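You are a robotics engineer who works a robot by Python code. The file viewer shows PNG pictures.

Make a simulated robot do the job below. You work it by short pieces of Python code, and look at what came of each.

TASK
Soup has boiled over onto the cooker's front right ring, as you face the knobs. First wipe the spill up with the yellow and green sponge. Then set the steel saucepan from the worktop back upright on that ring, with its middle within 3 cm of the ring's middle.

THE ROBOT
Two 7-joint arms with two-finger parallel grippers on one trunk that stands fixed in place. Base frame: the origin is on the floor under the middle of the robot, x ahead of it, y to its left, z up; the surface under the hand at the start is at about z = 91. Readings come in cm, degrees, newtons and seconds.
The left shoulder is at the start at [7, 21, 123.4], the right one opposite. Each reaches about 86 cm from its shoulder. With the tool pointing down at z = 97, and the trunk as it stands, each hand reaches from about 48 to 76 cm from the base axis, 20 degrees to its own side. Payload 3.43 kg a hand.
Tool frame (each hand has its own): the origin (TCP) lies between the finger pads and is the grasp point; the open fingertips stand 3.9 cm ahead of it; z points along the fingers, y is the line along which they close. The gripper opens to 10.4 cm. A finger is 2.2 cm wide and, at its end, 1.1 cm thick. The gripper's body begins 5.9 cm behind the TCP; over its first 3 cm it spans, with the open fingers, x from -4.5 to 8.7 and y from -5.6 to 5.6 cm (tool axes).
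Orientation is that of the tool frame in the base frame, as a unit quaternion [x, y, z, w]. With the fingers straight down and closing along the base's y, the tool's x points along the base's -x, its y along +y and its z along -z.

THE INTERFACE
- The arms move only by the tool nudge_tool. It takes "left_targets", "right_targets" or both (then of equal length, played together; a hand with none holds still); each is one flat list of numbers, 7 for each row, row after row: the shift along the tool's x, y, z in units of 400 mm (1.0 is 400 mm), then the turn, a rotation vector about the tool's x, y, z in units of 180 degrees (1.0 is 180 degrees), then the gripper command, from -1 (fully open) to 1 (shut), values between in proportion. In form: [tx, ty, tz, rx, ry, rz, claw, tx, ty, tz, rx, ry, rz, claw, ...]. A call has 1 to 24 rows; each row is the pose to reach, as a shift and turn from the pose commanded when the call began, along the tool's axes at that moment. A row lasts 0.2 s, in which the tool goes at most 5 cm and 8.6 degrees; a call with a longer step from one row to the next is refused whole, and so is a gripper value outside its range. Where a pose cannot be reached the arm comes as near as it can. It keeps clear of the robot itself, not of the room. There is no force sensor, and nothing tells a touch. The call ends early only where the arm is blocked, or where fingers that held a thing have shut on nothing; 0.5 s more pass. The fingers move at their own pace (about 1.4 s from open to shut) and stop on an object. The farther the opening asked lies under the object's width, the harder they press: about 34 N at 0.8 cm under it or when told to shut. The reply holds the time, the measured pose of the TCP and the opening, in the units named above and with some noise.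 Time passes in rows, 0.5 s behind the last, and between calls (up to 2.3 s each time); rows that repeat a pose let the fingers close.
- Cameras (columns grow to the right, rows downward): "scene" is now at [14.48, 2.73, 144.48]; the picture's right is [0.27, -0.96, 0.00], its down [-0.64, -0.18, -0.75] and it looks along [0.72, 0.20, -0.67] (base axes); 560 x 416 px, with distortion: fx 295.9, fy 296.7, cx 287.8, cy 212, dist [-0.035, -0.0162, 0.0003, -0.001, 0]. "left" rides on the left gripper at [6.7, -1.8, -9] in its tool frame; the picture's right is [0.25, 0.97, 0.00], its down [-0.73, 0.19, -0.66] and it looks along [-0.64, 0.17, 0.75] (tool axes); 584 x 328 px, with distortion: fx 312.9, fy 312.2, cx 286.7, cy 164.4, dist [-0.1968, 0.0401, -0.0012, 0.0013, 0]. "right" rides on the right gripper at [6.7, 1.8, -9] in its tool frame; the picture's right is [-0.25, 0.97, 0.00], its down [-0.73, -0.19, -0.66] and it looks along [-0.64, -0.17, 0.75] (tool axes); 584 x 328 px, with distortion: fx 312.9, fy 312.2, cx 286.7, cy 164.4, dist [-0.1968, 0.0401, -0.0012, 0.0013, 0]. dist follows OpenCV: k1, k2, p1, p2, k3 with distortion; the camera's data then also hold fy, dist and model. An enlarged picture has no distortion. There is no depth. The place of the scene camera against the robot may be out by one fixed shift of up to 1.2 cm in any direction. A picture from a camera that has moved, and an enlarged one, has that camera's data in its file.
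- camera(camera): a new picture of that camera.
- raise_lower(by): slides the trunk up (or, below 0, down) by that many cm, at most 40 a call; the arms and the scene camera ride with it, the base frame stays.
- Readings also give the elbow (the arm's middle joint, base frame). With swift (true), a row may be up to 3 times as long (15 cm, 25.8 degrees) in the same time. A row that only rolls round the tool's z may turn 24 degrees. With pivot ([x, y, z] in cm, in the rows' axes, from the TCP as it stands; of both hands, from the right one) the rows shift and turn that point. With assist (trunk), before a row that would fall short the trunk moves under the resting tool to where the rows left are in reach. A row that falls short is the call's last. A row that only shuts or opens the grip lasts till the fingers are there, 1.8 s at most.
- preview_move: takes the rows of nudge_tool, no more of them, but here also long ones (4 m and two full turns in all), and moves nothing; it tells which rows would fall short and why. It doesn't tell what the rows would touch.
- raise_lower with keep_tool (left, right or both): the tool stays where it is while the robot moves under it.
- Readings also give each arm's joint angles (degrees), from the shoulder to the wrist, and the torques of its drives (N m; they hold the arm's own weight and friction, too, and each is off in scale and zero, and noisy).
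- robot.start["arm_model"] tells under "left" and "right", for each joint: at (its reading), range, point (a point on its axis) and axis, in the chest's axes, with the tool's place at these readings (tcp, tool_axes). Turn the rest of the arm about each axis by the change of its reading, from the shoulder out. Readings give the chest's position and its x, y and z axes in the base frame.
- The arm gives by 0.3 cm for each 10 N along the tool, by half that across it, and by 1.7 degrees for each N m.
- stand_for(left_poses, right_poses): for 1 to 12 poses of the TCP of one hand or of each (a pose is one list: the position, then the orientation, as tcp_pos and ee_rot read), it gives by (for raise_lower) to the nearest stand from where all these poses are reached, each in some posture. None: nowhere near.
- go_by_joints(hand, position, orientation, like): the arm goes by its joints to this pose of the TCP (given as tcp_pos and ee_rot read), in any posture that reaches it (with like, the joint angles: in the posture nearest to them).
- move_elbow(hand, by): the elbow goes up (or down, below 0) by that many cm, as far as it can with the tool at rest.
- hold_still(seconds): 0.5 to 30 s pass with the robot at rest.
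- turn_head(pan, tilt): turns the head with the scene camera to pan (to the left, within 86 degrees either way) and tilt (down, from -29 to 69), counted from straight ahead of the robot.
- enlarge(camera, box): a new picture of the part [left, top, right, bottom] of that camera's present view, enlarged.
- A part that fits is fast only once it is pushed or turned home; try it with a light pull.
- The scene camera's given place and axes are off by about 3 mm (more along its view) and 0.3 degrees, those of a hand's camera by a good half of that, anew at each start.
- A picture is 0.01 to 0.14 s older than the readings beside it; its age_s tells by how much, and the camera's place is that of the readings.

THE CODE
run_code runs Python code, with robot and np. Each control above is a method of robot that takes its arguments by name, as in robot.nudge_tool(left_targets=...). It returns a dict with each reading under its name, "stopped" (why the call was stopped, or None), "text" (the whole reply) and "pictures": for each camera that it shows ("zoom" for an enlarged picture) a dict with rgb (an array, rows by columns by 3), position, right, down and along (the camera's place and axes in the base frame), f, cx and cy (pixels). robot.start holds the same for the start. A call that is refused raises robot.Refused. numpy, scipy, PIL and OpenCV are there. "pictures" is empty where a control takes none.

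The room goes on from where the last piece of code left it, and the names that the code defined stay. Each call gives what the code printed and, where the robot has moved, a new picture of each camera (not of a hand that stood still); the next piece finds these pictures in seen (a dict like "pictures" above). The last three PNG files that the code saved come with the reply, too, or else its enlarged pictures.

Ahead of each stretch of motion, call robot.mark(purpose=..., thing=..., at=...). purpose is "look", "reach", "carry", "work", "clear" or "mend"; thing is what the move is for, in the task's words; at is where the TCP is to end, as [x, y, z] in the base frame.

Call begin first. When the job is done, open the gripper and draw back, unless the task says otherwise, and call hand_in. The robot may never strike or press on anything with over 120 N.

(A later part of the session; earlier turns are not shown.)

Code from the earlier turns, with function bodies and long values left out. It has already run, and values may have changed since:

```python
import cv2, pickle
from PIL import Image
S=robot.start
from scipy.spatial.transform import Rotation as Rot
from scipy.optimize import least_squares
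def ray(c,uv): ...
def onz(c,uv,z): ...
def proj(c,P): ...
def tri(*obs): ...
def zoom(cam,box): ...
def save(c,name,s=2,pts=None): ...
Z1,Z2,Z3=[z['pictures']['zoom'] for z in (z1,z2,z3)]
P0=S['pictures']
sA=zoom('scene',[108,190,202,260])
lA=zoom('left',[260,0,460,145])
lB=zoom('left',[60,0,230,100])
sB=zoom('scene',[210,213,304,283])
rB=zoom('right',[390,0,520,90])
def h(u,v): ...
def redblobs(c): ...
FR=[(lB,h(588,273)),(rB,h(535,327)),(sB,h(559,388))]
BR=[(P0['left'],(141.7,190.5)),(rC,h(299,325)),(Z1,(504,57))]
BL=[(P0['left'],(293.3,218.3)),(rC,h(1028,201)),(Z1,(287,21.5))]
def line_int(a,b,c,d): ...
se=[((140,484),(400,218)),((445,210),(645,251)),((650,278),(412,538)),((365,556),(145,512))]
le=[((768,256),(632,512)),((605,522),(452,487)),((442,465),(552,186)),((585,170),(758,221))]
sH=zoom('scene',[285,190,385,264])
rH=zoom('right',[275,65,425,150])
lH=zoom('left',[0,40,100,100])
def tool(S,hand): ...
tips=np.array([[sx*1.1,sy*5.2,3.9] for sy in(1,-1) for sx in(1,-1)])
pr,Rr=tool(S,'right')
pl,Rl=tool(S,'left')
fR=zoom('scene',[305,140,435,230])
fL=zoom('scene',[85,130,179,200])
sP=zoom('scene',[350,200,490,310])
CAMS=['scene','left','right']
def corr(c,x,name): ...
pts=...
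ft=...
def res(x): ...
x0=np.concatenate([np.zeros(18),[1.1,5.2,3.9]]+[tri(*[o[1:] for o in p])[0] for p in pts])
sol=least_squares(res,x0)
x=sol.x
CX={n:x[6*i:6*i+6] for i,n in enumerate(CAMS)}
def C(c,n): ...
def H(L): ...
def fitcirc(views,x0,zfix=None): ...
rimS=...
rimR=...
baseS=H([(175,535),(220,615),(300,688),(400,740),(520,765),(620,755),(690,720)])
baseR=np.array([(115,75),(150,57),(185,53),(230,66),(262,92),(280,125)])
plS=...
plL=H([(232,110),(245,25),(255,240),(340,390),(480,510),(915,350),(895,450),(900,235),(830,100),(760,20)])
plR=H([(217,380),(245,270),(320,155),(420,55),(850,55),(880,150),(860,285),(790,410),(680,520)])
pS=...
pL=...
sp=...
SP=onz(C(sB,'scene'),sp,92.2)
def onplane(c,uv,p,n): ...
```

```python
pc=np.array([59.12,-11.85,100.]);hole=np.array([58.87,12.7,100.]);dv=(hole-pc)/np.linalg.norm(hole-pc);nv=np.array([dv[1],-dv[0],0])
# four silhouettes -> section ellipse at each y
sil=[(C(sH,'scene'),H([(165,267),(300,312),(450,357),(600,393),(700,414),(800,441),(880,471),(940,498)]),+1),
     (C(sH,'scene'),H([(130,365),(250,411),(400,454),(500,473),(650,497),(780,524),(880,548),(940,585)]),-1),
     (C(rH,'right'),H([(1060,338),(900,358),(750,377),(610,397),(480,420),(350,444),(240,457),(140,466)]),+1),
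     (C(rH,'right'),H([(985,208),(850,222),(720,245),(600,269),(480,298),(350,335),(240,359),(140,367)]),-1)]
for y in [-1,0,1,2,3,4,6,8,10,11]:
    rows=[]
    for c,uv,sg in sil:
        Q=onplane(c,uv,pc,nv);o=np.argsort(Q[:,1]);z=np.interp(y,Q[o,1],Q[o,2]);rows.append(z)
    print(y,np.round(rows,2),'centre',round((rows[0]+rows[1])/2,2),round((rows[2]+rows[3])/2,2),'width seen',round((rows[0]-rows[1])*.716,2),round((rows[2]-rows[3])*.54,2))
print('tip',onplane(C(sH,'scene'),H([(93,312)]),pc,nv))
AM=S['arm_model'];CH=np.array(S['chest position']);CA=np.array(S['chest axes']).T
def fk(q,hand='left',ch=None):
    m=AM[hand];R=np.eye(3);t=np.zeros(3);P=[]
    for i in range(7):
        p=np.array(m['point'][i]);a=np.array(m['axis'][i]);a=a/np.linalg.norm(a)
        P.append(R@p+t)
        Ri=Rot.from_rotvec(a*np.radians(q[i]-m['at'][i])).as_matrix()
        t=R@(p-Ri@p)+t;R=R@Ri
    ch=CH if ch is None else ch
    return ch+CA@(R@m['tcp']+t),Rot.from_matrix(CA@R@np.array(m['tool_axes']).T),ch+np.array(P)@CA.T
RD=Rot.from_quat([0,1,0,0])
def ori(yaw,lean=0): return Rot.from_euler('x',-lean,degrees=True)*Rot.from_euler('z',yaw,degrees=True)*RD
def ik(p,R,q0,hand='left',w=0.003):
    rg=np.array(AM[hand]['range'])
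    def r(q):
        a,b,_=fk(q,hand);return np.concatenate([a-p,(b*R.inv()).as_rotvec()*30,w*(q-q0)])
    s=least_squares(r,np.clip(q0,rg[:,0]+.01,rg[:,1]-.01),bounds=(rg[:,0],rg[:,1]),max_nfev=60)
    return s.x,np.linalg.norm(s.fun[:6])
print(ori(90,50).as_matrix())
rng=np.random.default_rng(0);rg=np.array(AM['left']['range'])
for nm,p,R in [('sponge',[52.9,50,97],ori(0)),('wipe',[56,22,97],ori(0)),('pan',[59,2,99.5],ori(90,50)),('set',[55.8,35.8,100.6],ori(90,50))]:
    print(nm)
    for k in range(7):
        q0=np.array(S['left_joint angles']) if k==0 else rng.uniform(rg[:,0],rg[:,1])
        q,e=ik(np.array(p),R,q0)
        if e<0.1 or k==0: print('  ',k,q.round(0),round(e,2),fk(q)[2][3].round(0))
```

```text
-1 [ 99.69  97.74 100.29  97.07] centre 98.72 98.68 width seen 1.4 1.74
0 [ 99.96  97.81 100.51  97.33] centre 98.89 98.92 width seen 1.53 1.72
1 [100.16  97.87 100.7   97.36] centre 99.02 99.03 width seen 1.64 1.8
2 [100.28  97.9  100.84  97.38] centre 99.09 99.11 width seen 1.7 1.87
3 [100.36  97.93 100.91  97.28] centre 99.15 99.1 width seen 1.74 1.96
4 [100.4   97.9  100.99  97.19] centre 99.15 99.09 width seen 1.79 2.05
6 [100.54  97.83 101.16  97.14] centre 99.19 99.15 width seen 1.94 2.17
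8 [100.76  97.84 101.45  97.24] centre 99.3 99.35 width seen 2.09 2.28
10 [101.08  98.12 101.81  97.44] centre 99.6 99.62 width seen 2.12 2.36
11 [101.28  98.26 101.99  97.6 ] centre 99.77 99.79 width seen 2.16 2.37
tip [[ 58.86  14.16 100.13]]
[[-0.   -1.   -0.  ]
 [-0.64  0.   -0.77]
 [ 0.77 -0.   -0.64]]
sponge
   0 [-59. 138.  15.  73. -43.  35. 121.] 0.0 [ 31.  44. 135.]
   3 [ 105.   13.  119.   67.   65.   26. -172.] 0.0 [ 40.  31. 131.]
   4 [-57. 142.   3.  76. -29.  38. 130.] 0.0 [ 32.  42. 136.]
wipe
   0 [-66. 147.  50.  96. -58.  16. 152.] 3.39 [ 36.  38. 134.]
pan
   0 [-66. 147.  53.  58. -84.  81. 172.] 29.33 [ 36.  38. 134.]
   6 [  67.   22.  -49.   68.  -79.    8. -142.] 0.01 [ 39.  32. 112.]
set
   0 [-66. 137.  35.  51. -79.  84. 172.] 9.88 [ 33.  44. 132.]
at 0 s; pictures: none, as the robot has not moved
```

```python
def allsol(p,R,n=40,dz=0):
    out=[]
    for k in range(n):
        q0=rng.uniform(rg[:,0],rg[:,1]);q0[0]=rng.uniform(10,130);q0[1]=rng.uniform(0,60)
        q,e=ik(np.array(p)-[0,0,dz],R,q0)
        if e<0.1 and all(np.abs(q-o).max()>14 for o in out): out.append(q)
    return sorted(out,key=lambda q:q[0])
for nm,p,R in [('sponge0',[52.9,50,97],ori(0)),('wipe0',[56,22,97],ori(0)),('sponge180',[52.9,50,97],ori(180)),('wipe180',[56,22,97],ori(180)),('wipe-90',[56,22,97],ori(-90)),('pan',[59,2,99.1],ori(90,50)),('set',[55.8,35.8,100.2],ori(90,50))]:
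    print(nm)
    for q in allsol(p,R): print('  ',q.round(0),fk(q)[2][3].round(0),'margin',np.minimum(q-rg[:,0],rg[:,1]-q).min().round(0))
```

```text
sponge0
   [  95.   11.   99.   59.   84.   10. -161.] [ 41.  31. 126.] margin 0.0
   [  99.   53. -107.   59.  -84.   10.   96.] [ 30.  48. 126.] margin 0.0
   [ 105.   13.  119.   67.   65.   26. -172.] [ 40.  31. 131.] margin 0.0
   [114.  17. 138.  74.  40.  36. 172.] [ 38.  33. 135.] margin 0.0
   [ 116.   48. -147.   69.  -60.   29.  111.] [ 31.  46. 132.] margin 0.0
   [118.  21. 147.  76.  26.  39. 163.] [ 37.  35. 137.] margin 0.0
wipe0
   [ 102.   30. -110.   84.  -77.   11.  143.] [ 39.  36. 129.] margin 7.0
   [ 111.  -23.  130.   88.   59.   21. -154.] [ 39.   9. 134.] margin 0.0
   [ 115.   23. -138.   89.  -52.   23.  154.] [ 38.  33. 135.] margin 9.0
   [ 118.  -17.  147.   91.   41.   26. -162.] [ 39.  12. 137.] margin 0.0
sponge180
   [-56. 147.  -7.  77. -16.  40. -42.] [ 33.  40. 137.] margin 0.0
   [ 97.  11. 101.  60.  82.  12.  18.] [ 41.  31. 127.] margin 2.0
   [  99.   53. -107.   59.  -84.   10.  -84.] [ 30.  48. 126.] margin 0.0
   [108.  14. 125.  70.  58.  29.   3.] [ 40.  32. 132.] margin 22.0
   [ 108.   51. -129.   65.  -73.   20.  -77.] [ 30.  47. 129.] margin 11.0
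   [ 116.   48. -147.   69.  -60.   29.  -69.] [ 31.  46. 132.] margin 0.0
   [118.  21. 147.  76.  26.  39. -17.] [ 37.  35. 137.] margin 0.0
wipe180
   [  96.   31. -100.   82.  -84.    6.  -39.] [ 39.  37. 126.] margin 0.0
   [ 109.   27. -124.   87.  -65.   18.  -32.] [ 38.  35. 132.] margin 19.0
   [111. -23. 130.  88.  59.  21.  26.] [ 39.   9. 134.] margin 0.0
   [ 118.   20. -147.   90.  -43.   26.  -22.] [ 38.  31. 137.] margin 0.0
   [118. -17. 147.  91.  41.  26.  18.] [ 39.  12. 137.] margin 0.0
wipe-90
   [  96.   31. -100.   82.  -84.    6.   51.] [ 39.  37. 126.] margin 0.0
   [ 107.   28. -122.   86.  -67.   17.   57.] [ 38.  35. 132.] margin 17.0
   [111. -23. 130.  88.  59.  21. 116.] [ 39.   9. 134.] margin 0.0
   [ 118.   20. -147.   90.  -43.   26.   68.] [ 38.  31. 137.] margin 0.0
   [118. -17. 147.  91.  41.  26. 108.] [ 39.  12. 137.] margin 0.0
pan
   [  65.   20.  -42.   66.  -84.    3. -146.] [ 39.  31. 111.] margin 0.0
   [  74.   27.  -68.   73.  -65.   18. -135.] [ 39.  34. 115.] margin 19.0
   [  82.   30.  -88.   77.  -48.   26. -125.] [ 39.  36. 119.] margin 36.0
   [  97.   28. -119.   82.  -17.   33. -107.] [ 39.  35. 126.] margin 28.0
   [ 102.   24. -134.   82.   -1.   34.  -98.] [ 40.  34. 128.] margin 13.0
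set
   [  94.   40. -120.   35.  -83.   74.  170.] [ 36.  42. 124.] margin 1.0
   [ 101.   50. -127.   58.  -48.   69. -155.] [ 31.  47. 126.] margin 17.0
   [ 106.   51. -139.   63.  -26.   70. -138.] [ 30.  47. 128.] margin 8.0
   [ 108.   51. -147.   65.  -10.   71. -126.] [ 30.  47. 128.] margin 0.0
at 0 s; pictures: none, as the robot has not moved
```

```python
def ikm(p,R,q0):
    mid=rg.mean(1);hw=(rg[:,1]-rg[:,0])/2
    def r(q):
        a,b,_=fk(q);m=np.minimum(q-rg[:,0],rg[:,1]-q)
        return np.concatenate([a-p,(b*R.inv()).as_rotvec()*30,0.3*np.exp(-m/12)])
    s=least_squares(r,np.clip(q0,rg[:,0]+.01,rg[:,1]-.01),bounds=(rg[:,0],rg[:,1]),max_nfev=150)
    q=s.x;return q,np.linalg.norm(s.fun[:6]),np.minimum(q-rg[:,0],rg[:,1]-q).min()
qs=np.array(S['left_joint angles'])
T=[('sponge',[52.9,50,97],ori(180)),('wipe',[56,20.5,96.7],ori(180)),('pan',[59,2,99.1],ori(90,53)),('set',[55.8,35.8,100.2],ori(90,53))]
for br,q0 in(('now',[-50,135,40,85,-60,40,-70]),('nat',[108,40,-125,70,-50,30,-80])):
  for dz in(-15,-8,0,8):
    print(br,dz)
    for nm,p,R in T:
        q,e,m=ikm(np.array(p)-[0,0,dz],R,np.array(q0,float));print('   ',nm,q.round(0),round(e,2),round(m))
qg,e,m=ikm(np.array([52.9,50,107]),ori(180),np.array([108,51,-129,65,-73,20,-77.]));print(qg,e,m)
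for s in np.linspace(0,1,11):
    a,b,P=fk(qs+(qg-qs)*s);print(a.round(0),b.as_matrix()[:,2],P[3].round(0))
```

```text
now -15
    sponge [-47. 141.  21.  65. -69.  45. -76.] 0.01 6
    wipe [-62. 147.  72.  90. -84.  23. -34.] 3.05 0
    pan [-66. 147.  60.  90. -15.  39. -94.] 1.63 0
    set [ -53.  129.   25.   67.    0.   81. -107.] 0.0 13
now -8
    sponge [-52. 137.  23.  70. -61.  38. -69.] 0.01 10
    wipe [-66. 147.  66.  93. -75.  19. -31.] 2.62 0
    pan [-66. 147.  48.  95.  -3.  32. -94.] 3.77 0
    set [ -61.  129.   25.   67.    5.   76. -109.] 0.01 5
now 0
    sponge [-59. 138.  16.  73. -44.  35. -59.] 0.01 7
    wipe [-66. 147.  51.  98. -57.  15. -27.] 4.21 0
    pan [-66. 147.  38. 100.   5.  25. -96.] 7.74 0
    set [ -66.  129.   19.   71.   16.   67. -109.] 2.18 0
now 8
    sponge [-66. 145.  -3.  76. -13.  33. -41.] 0.97 0
    wipe [-66. 147.  37. 102. -41.  10. -24.] 7.63 0
    pan [-66. 147.  31. 104.   8.  20. -99.] 12.77 0
    set [ -66.  130.   10.   79.   20.   55. -111.] 6.5 0
nat -15
    sponge [ 128.   42. -144.   58.  -83.   37.  -85.] 0.02 1
    wipe [ 128.   21. -131.   85.  -68.   37.  -32.] 0.0 16
    pan [ 104.   32. -100.   83.  -37.   39. -106.] 0.0 47
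    set [ 121.   47. -139.   57.  -55.   83. -152.] 0.01 8
nat -8
    sponge [ 121.   48. -138.   64.  -77.   29.  -79.] 0.01 7
    wipe [ 119.   24. -128.   88.  -66.   28.  -29.] 0.0 18
    pan [  96.   32.  -99.   83.  -36.   34. -111.] 0.0 48
    set [ 112.   50. -133.   59.  -50.   76. -152.] 0.0 14
nat 0
    sponge [ 109.   51. -131.   65.  -71.   22.  -76.] 0.0 13
    wipe [ 109.   25. -126.   87.  -63.   18.  -29.] 0.0 21
    pan [  86.   31.  -99.   79.  -34.   31. -119.] 0.0 48
    set [ 100.   51. -129.   58.  -41.   73. -150.] 0.0 18
nat 8
    sponge [  96.   51. -125.   61.  -65.   18.  -77.] 0.0 19
    wipe [  97.   25. -123.   82.  -61.   11.  -32.] 0.0 23
    pan [  78.   28. -101.   72.  -31.   31. -126.] 0.0 46
    set [  88.   48. -127.   51.  -30.   73. -148.] 0.0 20
[ 123.33   46.42 -139.71   63.22  -78.69   30.61  -80.03] 0.008366197837874435 5.305574144665613
[ 48.  39. 119.] [ 0.  0. -1.] [ 23.  40. 149.]
[ 43.  50. 122.] [ 0.13 -0.04 -0.99] [ 15.  45. 148.]
[ 37.  58. 119.] [ 0.23 -0.12 -0.97] [  8.  50. 144.]
[ 32.  61. 112.] [ 0.28 -0.23 -0.93] [  5.  53. 138.]
[ 31.  61. 104.] [ 0.3  -0.36 -0.88] [  4.  55. 131.]
[33. 57. 98.] [ 0.26 -0.48 -0.84] [  7.  56. 125.]
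[37. 52. 93.] [ 0.18 -0.56 -0.81] [ 12.  56. 122.]
[41. 48. 92.] [ 0.07 -0.56 -0.83] [ 18.  55. 121.]
[46. 46. 93.] [-0.01 -0.46 -0.89] [ 24.  52. 123.]
[50. 47. 98.] [-0.04 -0.27 -0.96] [ 28.  49. 129.]
[ 53.  50. 107.] [ 0.  0. -1.] [ 30.  45. 136.]
at 0 s; pictures: none, as the robot has not moved
```

```python
print('kettle',onz(C(P0['scene'],'scene'),[(100,180),(134,160)],91))
SPG=np.array([52.9,49.95,97.0])
pre=np.array([52.9,49.0,109.])
qg,e,m=ikm(pre,ori(180),qg);print(qg,e,m)
def show(r,hand='left'):
    print('stopped:',r['stopped'],'| t',r['clock'],'| pos',r[hand+'_tcp_pos'],'rot',r[hand+'_ee_rot'],'open',r[hand+'_opening'],'\n q',r[hand+'_joint angles'],'tau',r[hand+'_joint torques'],'chest',r['chest position'])
robot.mark(purpose='reach',thing='yellow and green sponge',at=SPG.tolist())
try:
    r=robot.go_by_joints(hand='left',position=pre.tolist(),orientation=ori(180).as_quat().tolist(),like=qg.tolist())
    show(r);print(r['text']);cmd=(pre.copy(),ori(180))
except robot.Refused as ex: print('refused',ex)
```

```text
kettle [[68.86 78.28 91.  ]
 [81.44 75.21 91.  ]]
[ 126.13   45.05 -141.02   64.4   -79.8    32.24  -79.  ] 0.010377778823616946 4.199654947428272
stopped: None | t 6.7 | pos [52.9, 48.98, 109.05] rot [1.0, 0.001, -0.002, 0.002] open 10.41 
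 q [128.0, 45.5, -142.5, 67.3, -78.8, 32.5, -76.9] tau [14.98, -10.38, 7.66, -5.04, -0.1, -0.02, 0.05] chest [0.41, 0.13, 123.37]
clock: 6.7
left_tcp_pos: [52.9, 48.98, 109.05]
left_ee_rot: [1.0, 0.001, -0.002, 0.002]
left_opening: 10.41
left_joint angles: [128.0, 45.5, -142.5, 67.3, -78.8, 32.5, -76.9]
left_joint torques: [14.98, -10.38, 7.66, -5.04, -0.1, -0.02, 0.05]
left_elbow: [29.07, 44.92, 137.62]
right_tcp_pos: [44.6, 1.12, 123.74]
right_ee_rot: [-0.001, 1.0, -0.001, -0.001]
right_opening: 10.41
right_joint angles: [135.9, 3.3, -101.0, 88.4, -83.9, 45.9, 173.0]
right_joint torques: [15.76, 4.78, 5.39, -4.23, -0.05, -0.09, 0.04]
right_elbow: [32.08, -19.94, 148.37]
trunk travel left (down, up): [-72.9, 21.1]
chest position: [0.41, 0.13, 123.37]
chest axes: [[1.0, 0.0, -0.0039], [0.0, 1.0, -0.0019], [0.0039, 0.0019, 1.0]]
head pan, tilt: [15.6, 41.5]
at 7 s; pictures: scene, left
```

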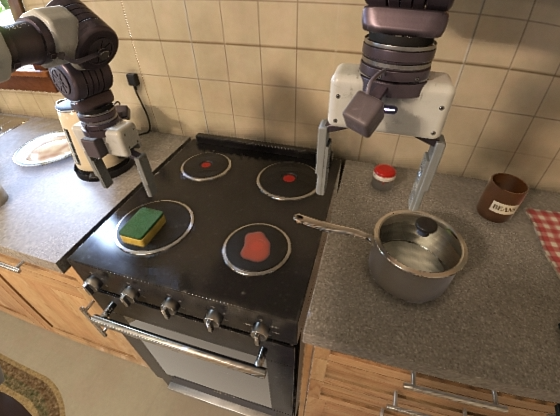

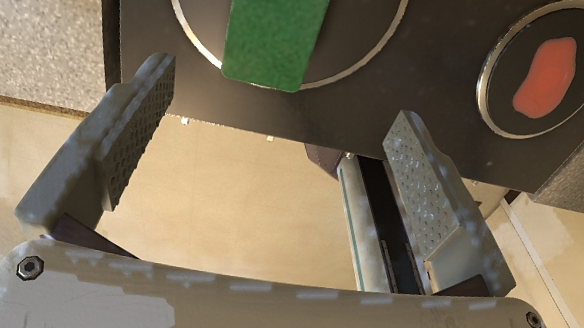

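```python
from scipy.spatial.transform import Slerp
def claw(w): return float(np.clip(1-2*w/10.4,-1,1))
def rows_of(L,base=None):
    p0,R0=cmd if base is None else base;out=[]
    for p,R,g in L:
        out+=list(R0.inv().apply(np.array(p)-p0)/40)+list((R0.inv()*R).as_rotvec()/np.pi)+[g]
    return [float(v) for v in out]
def run(L):
    global cmd
    r=robot.nudge_tool(left_targets=rows_of(L));show(r)
    if r['stopped'] is None: cmd=(np.array(L[-1][0],float),L[-1][1])
    else: print(r['text'])
    return r
def prev(L): print(robot.preview_move(left_targets=rows_of(L))['text'])
def ease(n): s=np.arange(1,n+1)/n;return s*s*(3-2*s)
def seg(a,b,n,g0,g1=None,e=True):
    g1=g0 if g1 is None else g1
    sl=Slerp([0,1],Rot.concatenate([a[1],b[1]]))
    return [(np.array(a[0])*(1-s)+np.array(b[0])*s,sl(s),g0+(g1-g0)*s) for s in (ease(n) if e else np.arange(1,n+1)/n)]
def box(c,z,n=12):
    t=np.linspace(-1,1,n);return np.array([[c[0]+a*4.72,c[1]+b*3.15,z] for s in t for a,b in((s,1),(s,-1),(1,s),(-1,s))])
def circ(c,r,z,n=48): t=np.arange(n)*2*np.pi/n;return np.stack([c[0]+r*np.cos(t),c[1]+r*np.sin(t),np.full(n,z)],1)
save(C(seen['left'],'left'),'a.png',pts=np.vstack([box(SPG,95.25),circ([55.89,21.98],7.17,92.05)]))
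L=seg(cmd,(SPG,ori(180)),7,-1,claw(8.8))
prev(L)
```

```text
every row is in reach
at 7 s; pictures: scene, a.png
```

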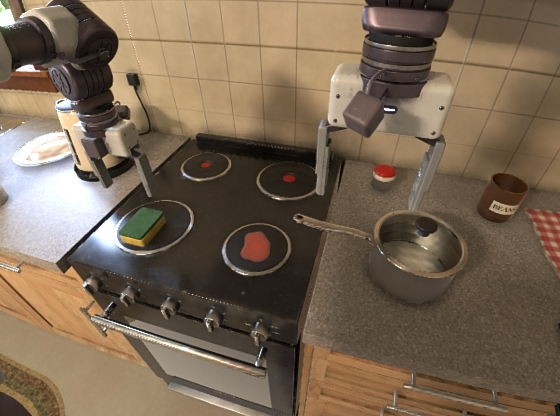

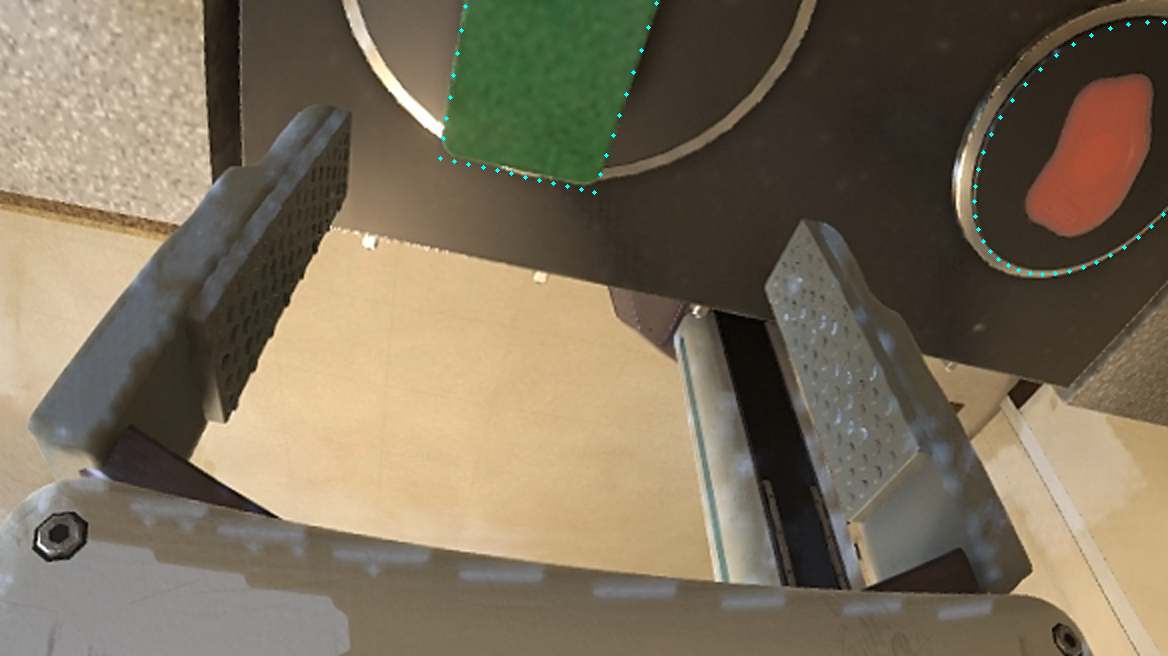

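```python
SPG=np.array([52.95,49.95,97.0]);GS=claw(5.3)
robot.mark(purpose='reach',thing='yellow and green sponge',at=SPG.tolist())
L=seg(cmd,(SPG,ori(180)),7,-1,claw(8.8))+[(SPG,ori(180),GS)]
rg0=run(L)
zoom('scene',[95,150,215,260]);
```

```text
stopped: None | t 9.6 | pos [53.03, 49.94, 96.99] rot [1.0, 0.0, -0.002, 0.001] open 5.3 
 q [110.9, 51.5, -132.1, 68.0, -70.7, 21.2, -74.6] tau [14.87, -5.96, 8.6, -2.83, 0.02, -0.03, -0.05] chest [0.39, 0.24, 123.35]
at 10 s; pictures: scene, left, 022_zoom.png
```

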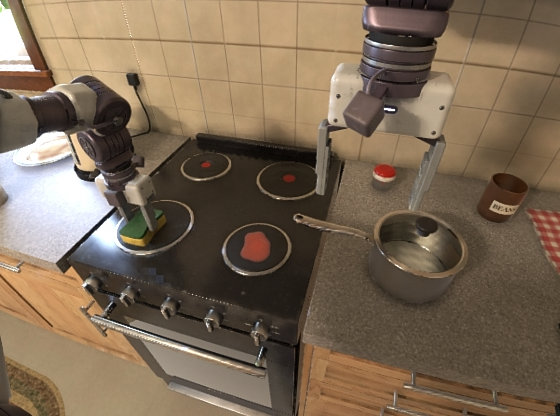

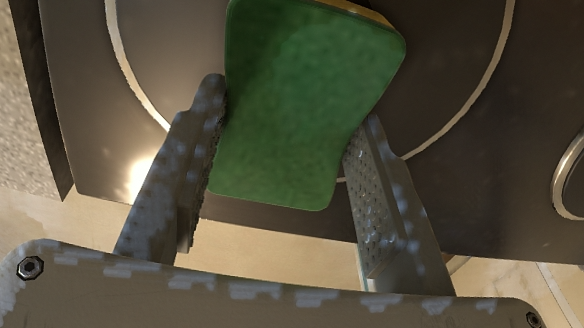

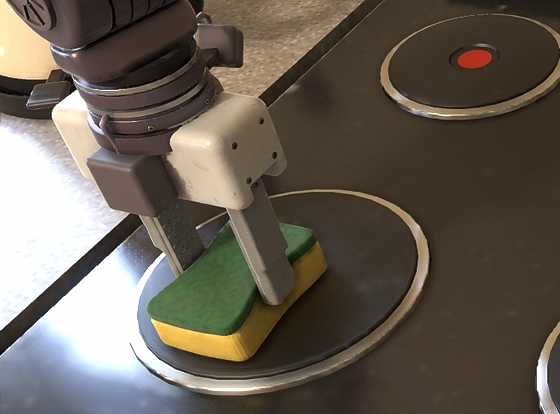

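```python
z=zoom('scene',[108,190,202,260])
p,R=tool(rg0,'left')
save(C(z,'scene'),'a.png',pts=np.vstack([box(SPG,95.25),box(SPG,92.05),p+R.apply([[sx*1.06,sy*3.75,3.9] for sx in(1,-1) for sy in(1,-1)])]))
save(C(seen['left'],'left'),'b.png',pts=np.vstack([box(SPG,95.25),box(SPG,92.05),circ([55.81,49.42],8.87,92.05)]))
```

```text
at 10 s; pictures: a.png, b.png
```

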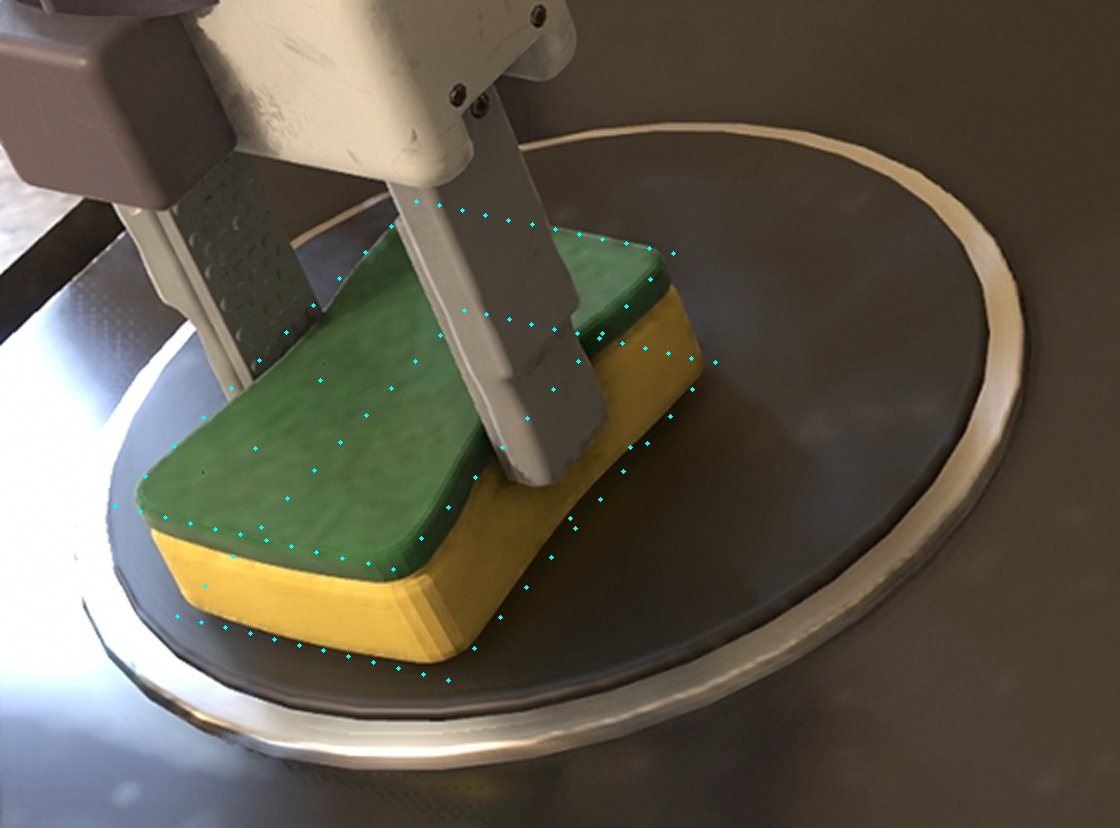

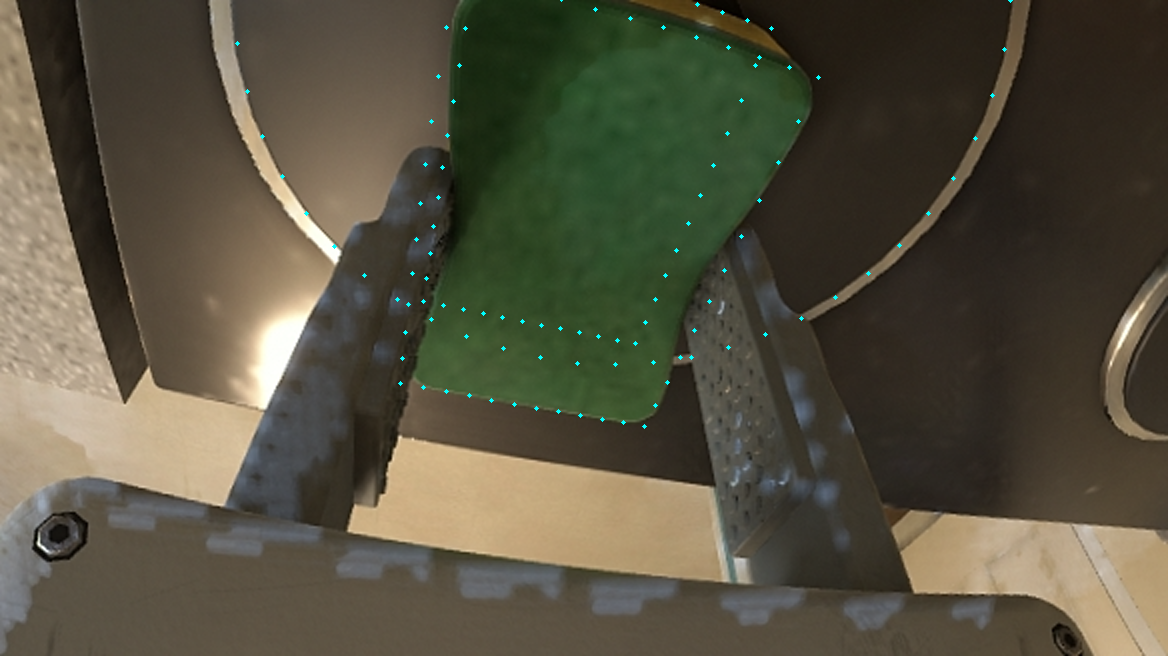

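```python
lz=zoom('left',[290,90,450,290]);save(lz,'a.png')
cl=C(seen['left'],'left');cs=C(z,'scene')
def intool(c,uv,p,R,ax,val):
    o=R.inv().apply(c['position']-p);d=R.inv().apply(ray(c,uv));return o+d*((val-o[ax])/d[:,ax])[:,None]
print('hand cam, pad tip on x=1.06',intool(cl,H([(735,230)]),p,R,0,1.06),'pad top',intool(cl,H([(783,497)]),p,R,0,1.06))
print('scene, tip on x=-1.06',intool(cs,H([(508,477),(548,485)]),p,R,0,-1.06))
print('open pad top',intool(C(P0['left'],'left'),H([(918,450)]),pl,Rl,0,1.06))
zb=zoom('scene',[85,150,179,220]);save(C(zb,'scene'),'b.png',pts=p+R.apply([[-4.5,y,zz] for y in(-1.5,0,1.5) for zz in(-5.9,-6.9,-7.9,-8.9,-9.9)]))
```

```text
hand cam, pad tip on x=1.06 [[1.06 3.18 2.24]] pad top [[ 1.06  2.47 -4.4 ]]
scene, tip on x=-1.06 [[-1.06  2.61  3.03]
 [-1.06  3.55  3.01]]
open pad top [[ 1.06  5.21 -3.12]]
at 10 s; pictures: a.png, b.png
```

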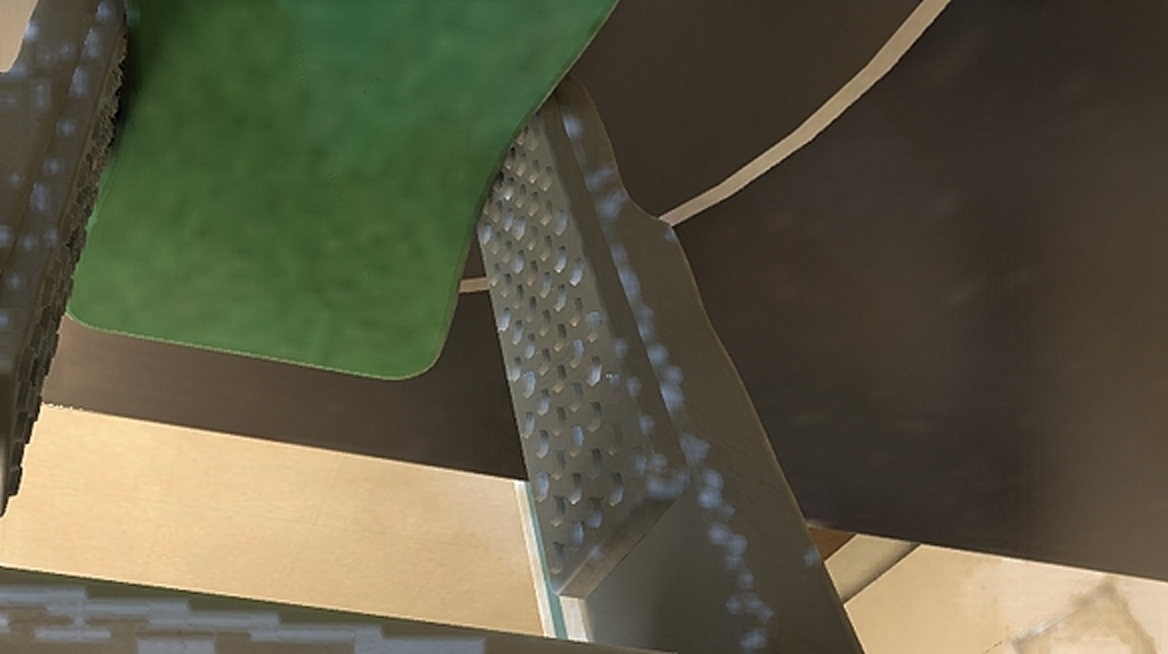

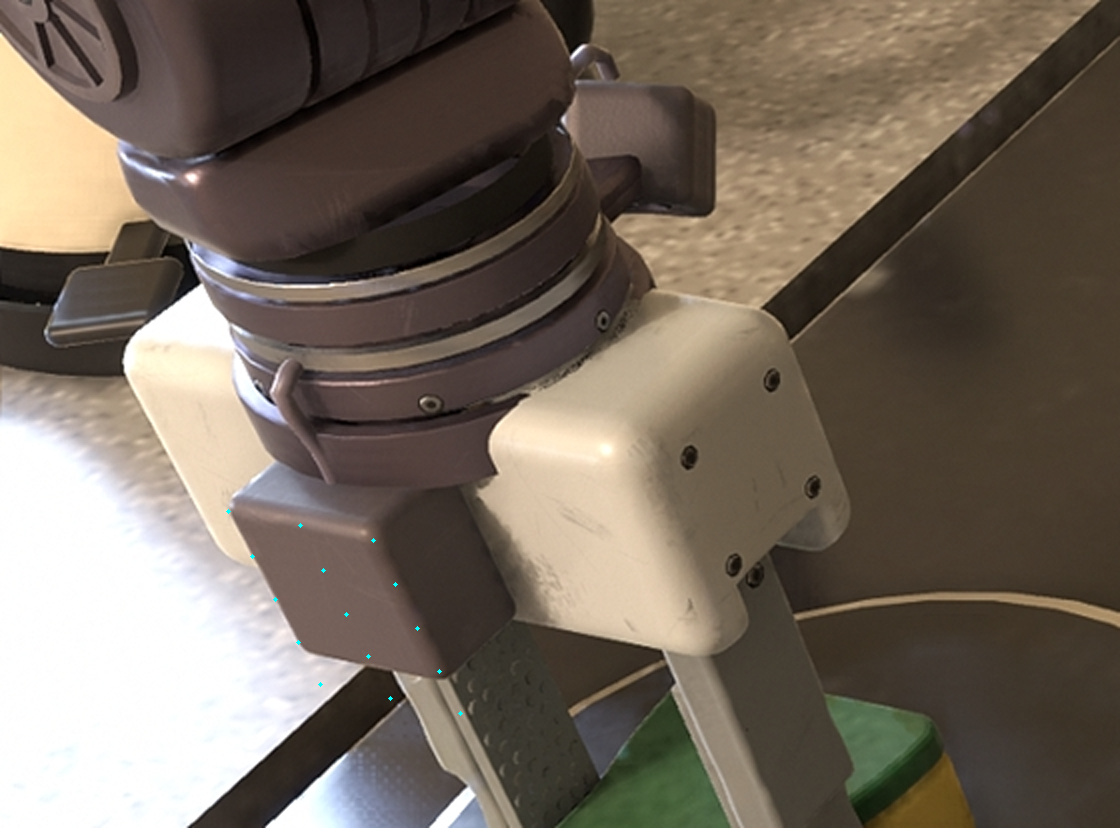

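```python
GS=claw(4.9);R180=ori(180)
def bez(P,n):
    P=[np.array(p,float) for p in P];t=np.linspace(0,1,400)[:,None]
    from math import comb
    k=len(P)-1;B=sum(comb(k,i)*t**i*(1-t)**(k-i)*P[i] for i in range(k+1))
    d=np.r_[0,np.cumsum(np.linalg.norm(np.diff(B,axis=0),axis=1))]
    return [np.array([np.interp(s*d[-1],d,B[:,j]) for j in range(3)]) for s in ease(n)]
W0=np.array([55.8,26.0,96.4])
path=bez([SPG,SPG+[0,0,7],W0+[0,0,8],W0],16)
L=[(p_,R180,GS) for p_ in path];print(np.array(path));prev(L)
robot.mark(purpose='carry',thing='yellow and green sponge',at=W0.tolist())
r=run(L)
z=zoom('scene',[190,190,320,290]);p,R=tool(r,'left')
save(C(z,'scene'),'a.png',pts=np.vstack([box(W0,95.25),box(W0,92.05)]))
```

```text
[[ 52.95  49.93  97.32]
 [ 52.98  49.69  98.21]
 [ 53.08  48.87  99.36]
 [ 53.26  47.38 100.44]
 [ 53.49  45.38 101.28]
 [ 53.77  43.03 101.88]
 [ 54.08  40.46 102.23]
 [ 54.4   37.78 102.32]
 [ 54.72  35.1  102.17]
 [ 55.02  32.54 101.75]
 [ 55.3   30.22 101.05]
 [ 55.53  28.28 100.07]
 [ 55.69  26.9   98.86]
 [ 55.78  26.2   97.62]
 [ 55.8   26.01  96.72]
 [ 55.8   26.    96.4 ]]
every row is in reach
stopped: None | t 13.1 | pos [55.76, 25.91, 96.55] rot [1.0, 0.0, -0.002, 0.001] open 4.92 
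 q [105.5, 33.8, -118.1, 86.7, -71.3, 13.8, -38.0] tau [14.85, -2.83, 9.0, -2.47, 0.21, -0.04, -0.01] chest [0.47, 0.01, 123.45]
at 13 s; pictures: scene, left, a.png
```

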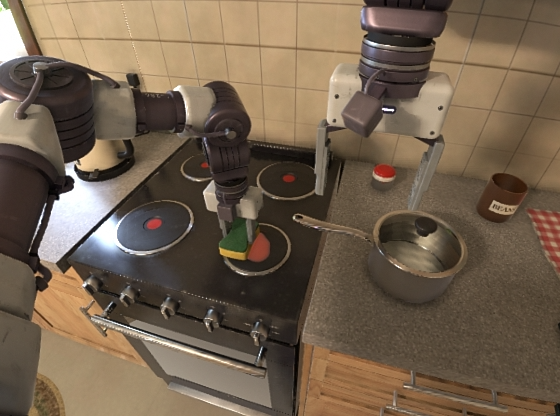

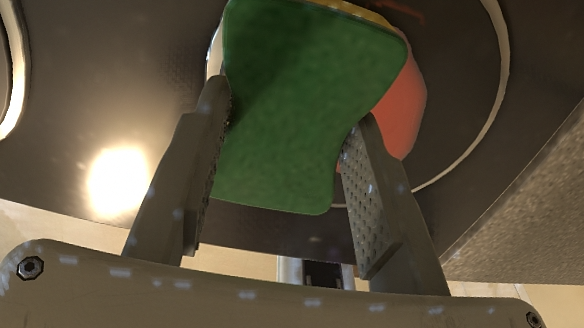

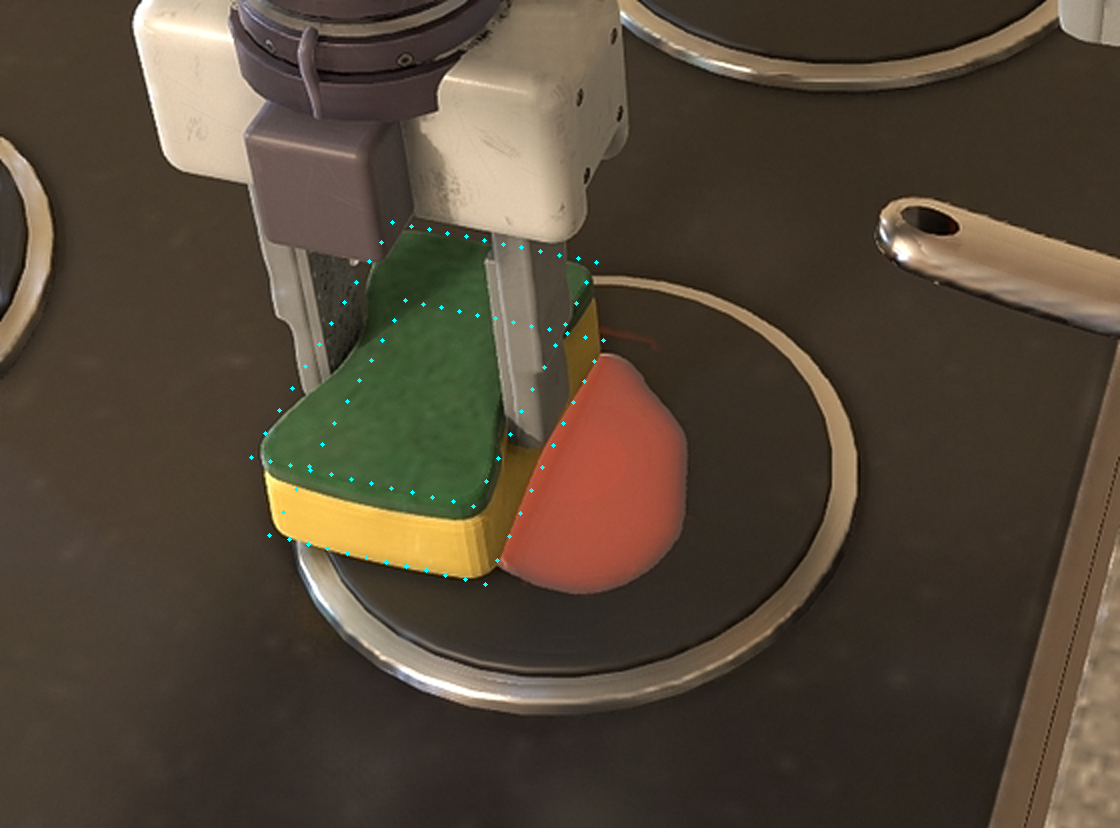

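```python
RC=np.array([55.87,21.98])
def topview(c,name=None,half=11,res=36,z=92.1):
    n=int(2*half*res);g=(np.arange(n)+.5)/res-half
    X,Y=np.meshgrid(RC[0]-g,RC[1]-g,indexing='ij')
    uv=proj(c,np.stack([X.ravel(),Y.ravel(),np.full(n*n,z)],1)).reshape(n,n,2).astype(np.float32)
    im=cv2.remap(np.array(c['rgb']).astype(np.uint8),uv[...,0],uv[...,1],cv2.INTER_CUBIC)
    for v in range(int(RC[0]-half)+1,int(RC[0]+half)+1,2):
        i=int((RC[0]+half-v)*res);cv2.line(im,(0,i),(12,i),(0,255,255));cv2.putText(im,str(v),(14,i+5),0,.5,(0,255,255))
    for v in range(int(RC[1]-half)+2,int(RC[1]+half)+1,2):
        i=int((RC[1]+half-v)*res);cv2.line(im,(i,0),(i,12),(0,255,255));cv2.putText(im,str(v),(i-10,28),0,.5,(0,255,255))
    if name: Image.fromarray(im).save(name)
    return im
Image.fromarray(np.hstack([topview(C(sB,'scene')),topview(C(z,'scene'))])).save('a.png')
print(intool(C(z,'scene'),H([(508,438),(540,445),(535,372),(527,243)]),p,R,0,-1.06))
```

```text
[[-1.06  2.47  2.74]
 [-1.06  3.41  2.75]
 [-1.06  3.52 -0.15]
 [-1.06  3.72 -4.89]]
at 13 s; pictures: a.png
```

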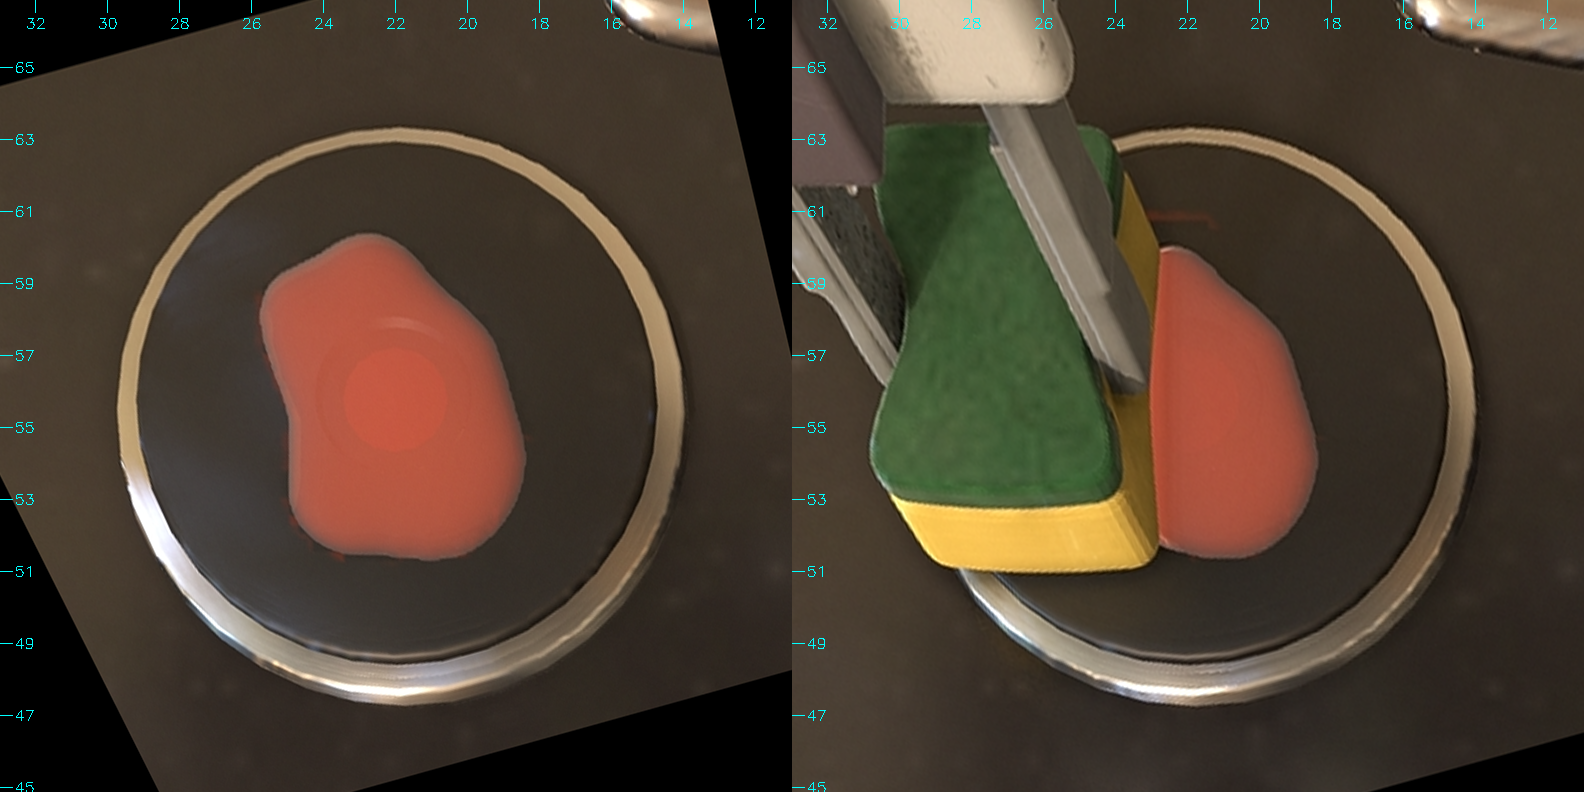

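```python
from scipy.interpolate import CubicSpline
def spl(W,n):
    W=np.array(W,float);d=np.r_[0,np.cumsum(np.linalg.norm(np.diff(W,axis=0),axis=1))]
    B=CubicSpline(d,W,bc_type='natural')(np.linspace(0,d[-1],800))
    d=np.r_[0,np.cumsum(np.linalg.norm(np.diff(B,axis=0),axis=1))]
    v=np.minimum(1,np.minimum(np.arange(n)+1,n-np.arange(n))/2.5);s=np.cumsum(v)/v.sum()
    return [np.array([np.interp(k*d[-1],d,B[:,j]) for j in range(3)]) for k in s]
ZW=96.25
W=[W0,[55.7,24,ZW],[55.6,21.8,ZW],[56.0,20.3,ZW],[57.6,20.4,ZW],[58.4,22.4,ZW],[57.8,24.6,ZW],[56.0,25.6,ZW]]
path=spl(W,24);print(np.array(path).min(0))
robot.mark(purpose='work',thing='wipe the spill on the front right ring with the sponge',at=list(W[-1]))
r=run([(p_,R180,GS) for p_ in path])
z=zoom('scene',[190,190,320,290]);save(z,'a.png');topview(C(z,'scene'),'b.png');
```

```text
[55.6  20.12 96.24]
stopped: None | t 18.3 | pos [56.09, 25.51, 96.45] rot [1.0, 0.0, 0.001, 0.002] open 4.92 
 q [105.4, 33.2, -118.5, 86.4, -70.5, 13.9, -37.6] tau [15.33, -1.08, 7.79, -2.0, -0.69, 0.14, 0.06] chest [0.52, 0.0, 123.48]
at 18 s; pictures: scene, left, a.png, b.png
```

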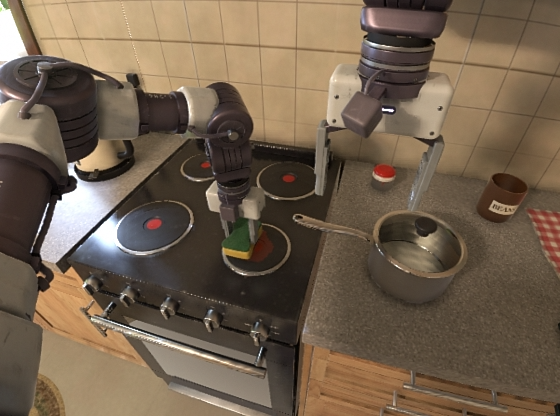

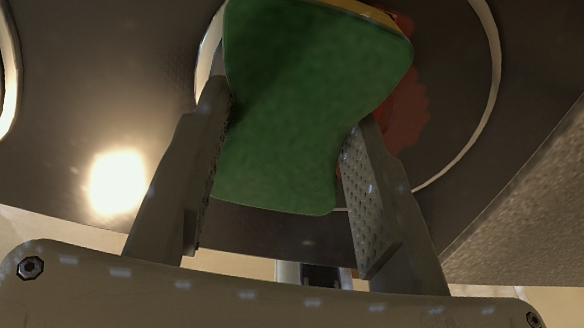

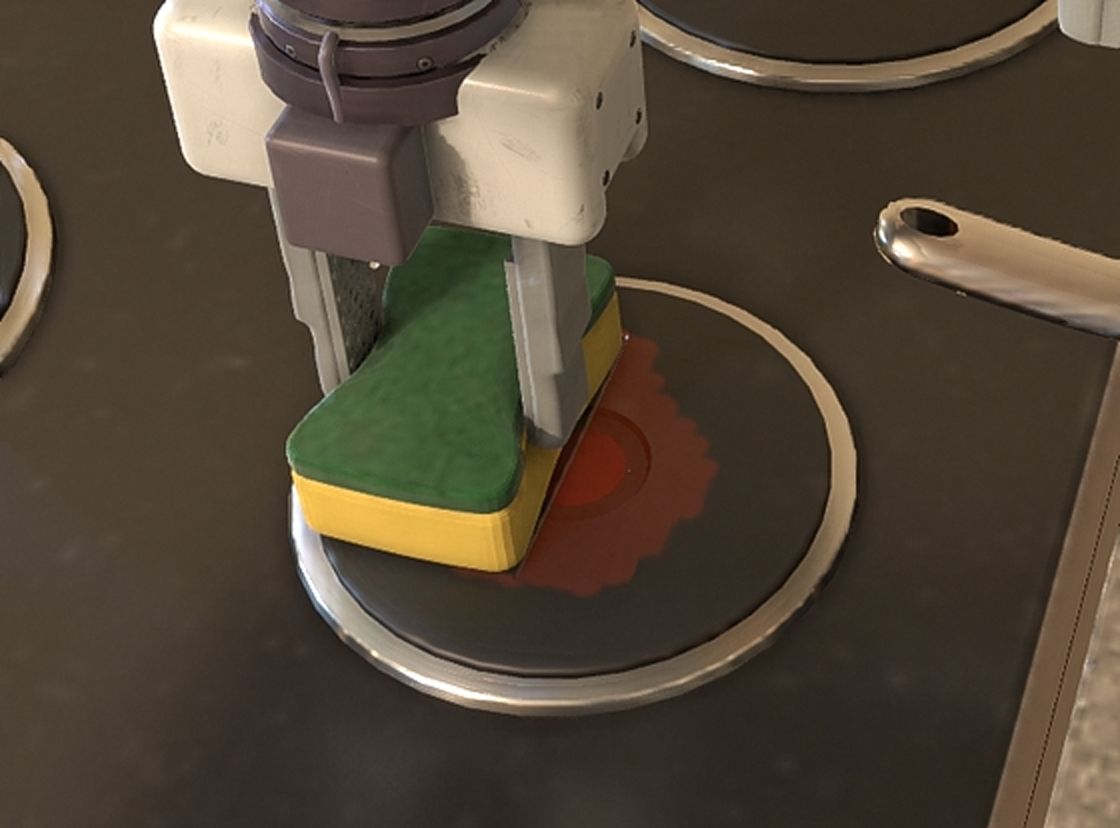

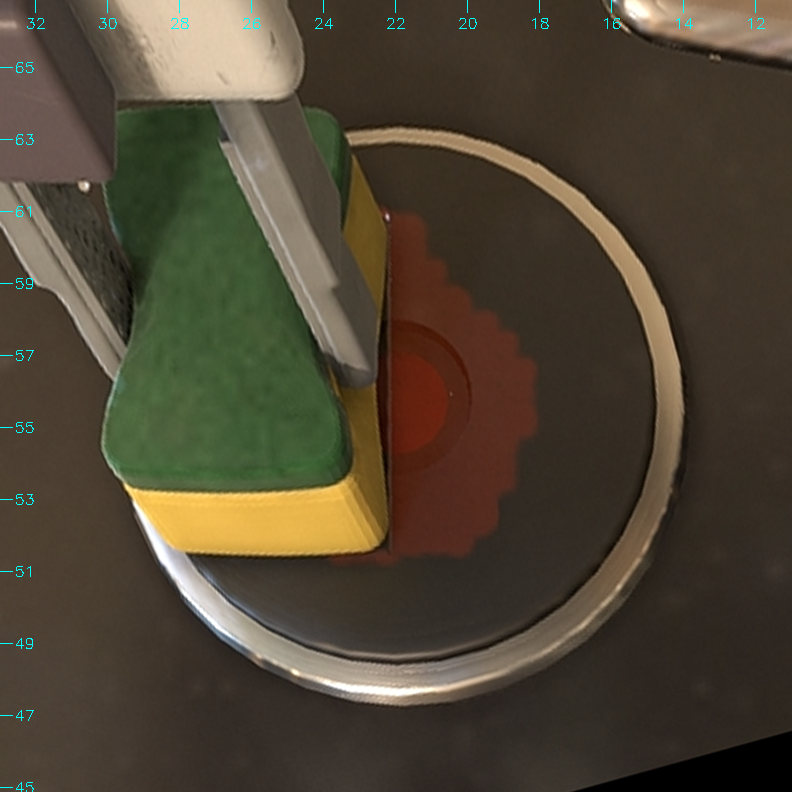

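```python
ZW=96.0
def laps(n,start,endy=25.6,rx=2.6,ry=2.4,c=(56.0,22.2)):
    W=[np.array(start)]
    for k in range(1,8*n):
        a=k*np.pi/4;W.append(np.array([c[0]-rx*np.sin(a),c[1]+ry*np.cos(a),ZW]))
    W.append(np.array([c[0],endy,ZW]));return W
W=laps(3,cmd[0]);path=spl(W,24);print(np.array(path).min(0),np.array(path).max(0))
robot.mark(purpose='work',thing='wipe the spill on the front right ring with the sponge',at=W[-1].tolist())
r=run([(p_,R180,GS) for p_ in path])
z=zoom('scene',[190,190,320,290]);save(z,'a.png');topview(C(z,'scene'),'b.png');
```

```text
[53.42 19.8  96.  ] [58.58 25.6  96.14]
stopped: None | t 23.5 | pos [56.11, 25.31, 96.24] rot [1.0, -0.001, 0.0, 0.004] open 4.92 
 q [105.3, 33.0, -118.7, 86.3, -70.1, 13.9, -37.5] tau [15.37, -0.54, 6.92, -1.2, -1.04, -0.04, 0.05] chest [0.62, 0.07, 123.44]
at 24 s; pictures: scene, a.png, b.png
```

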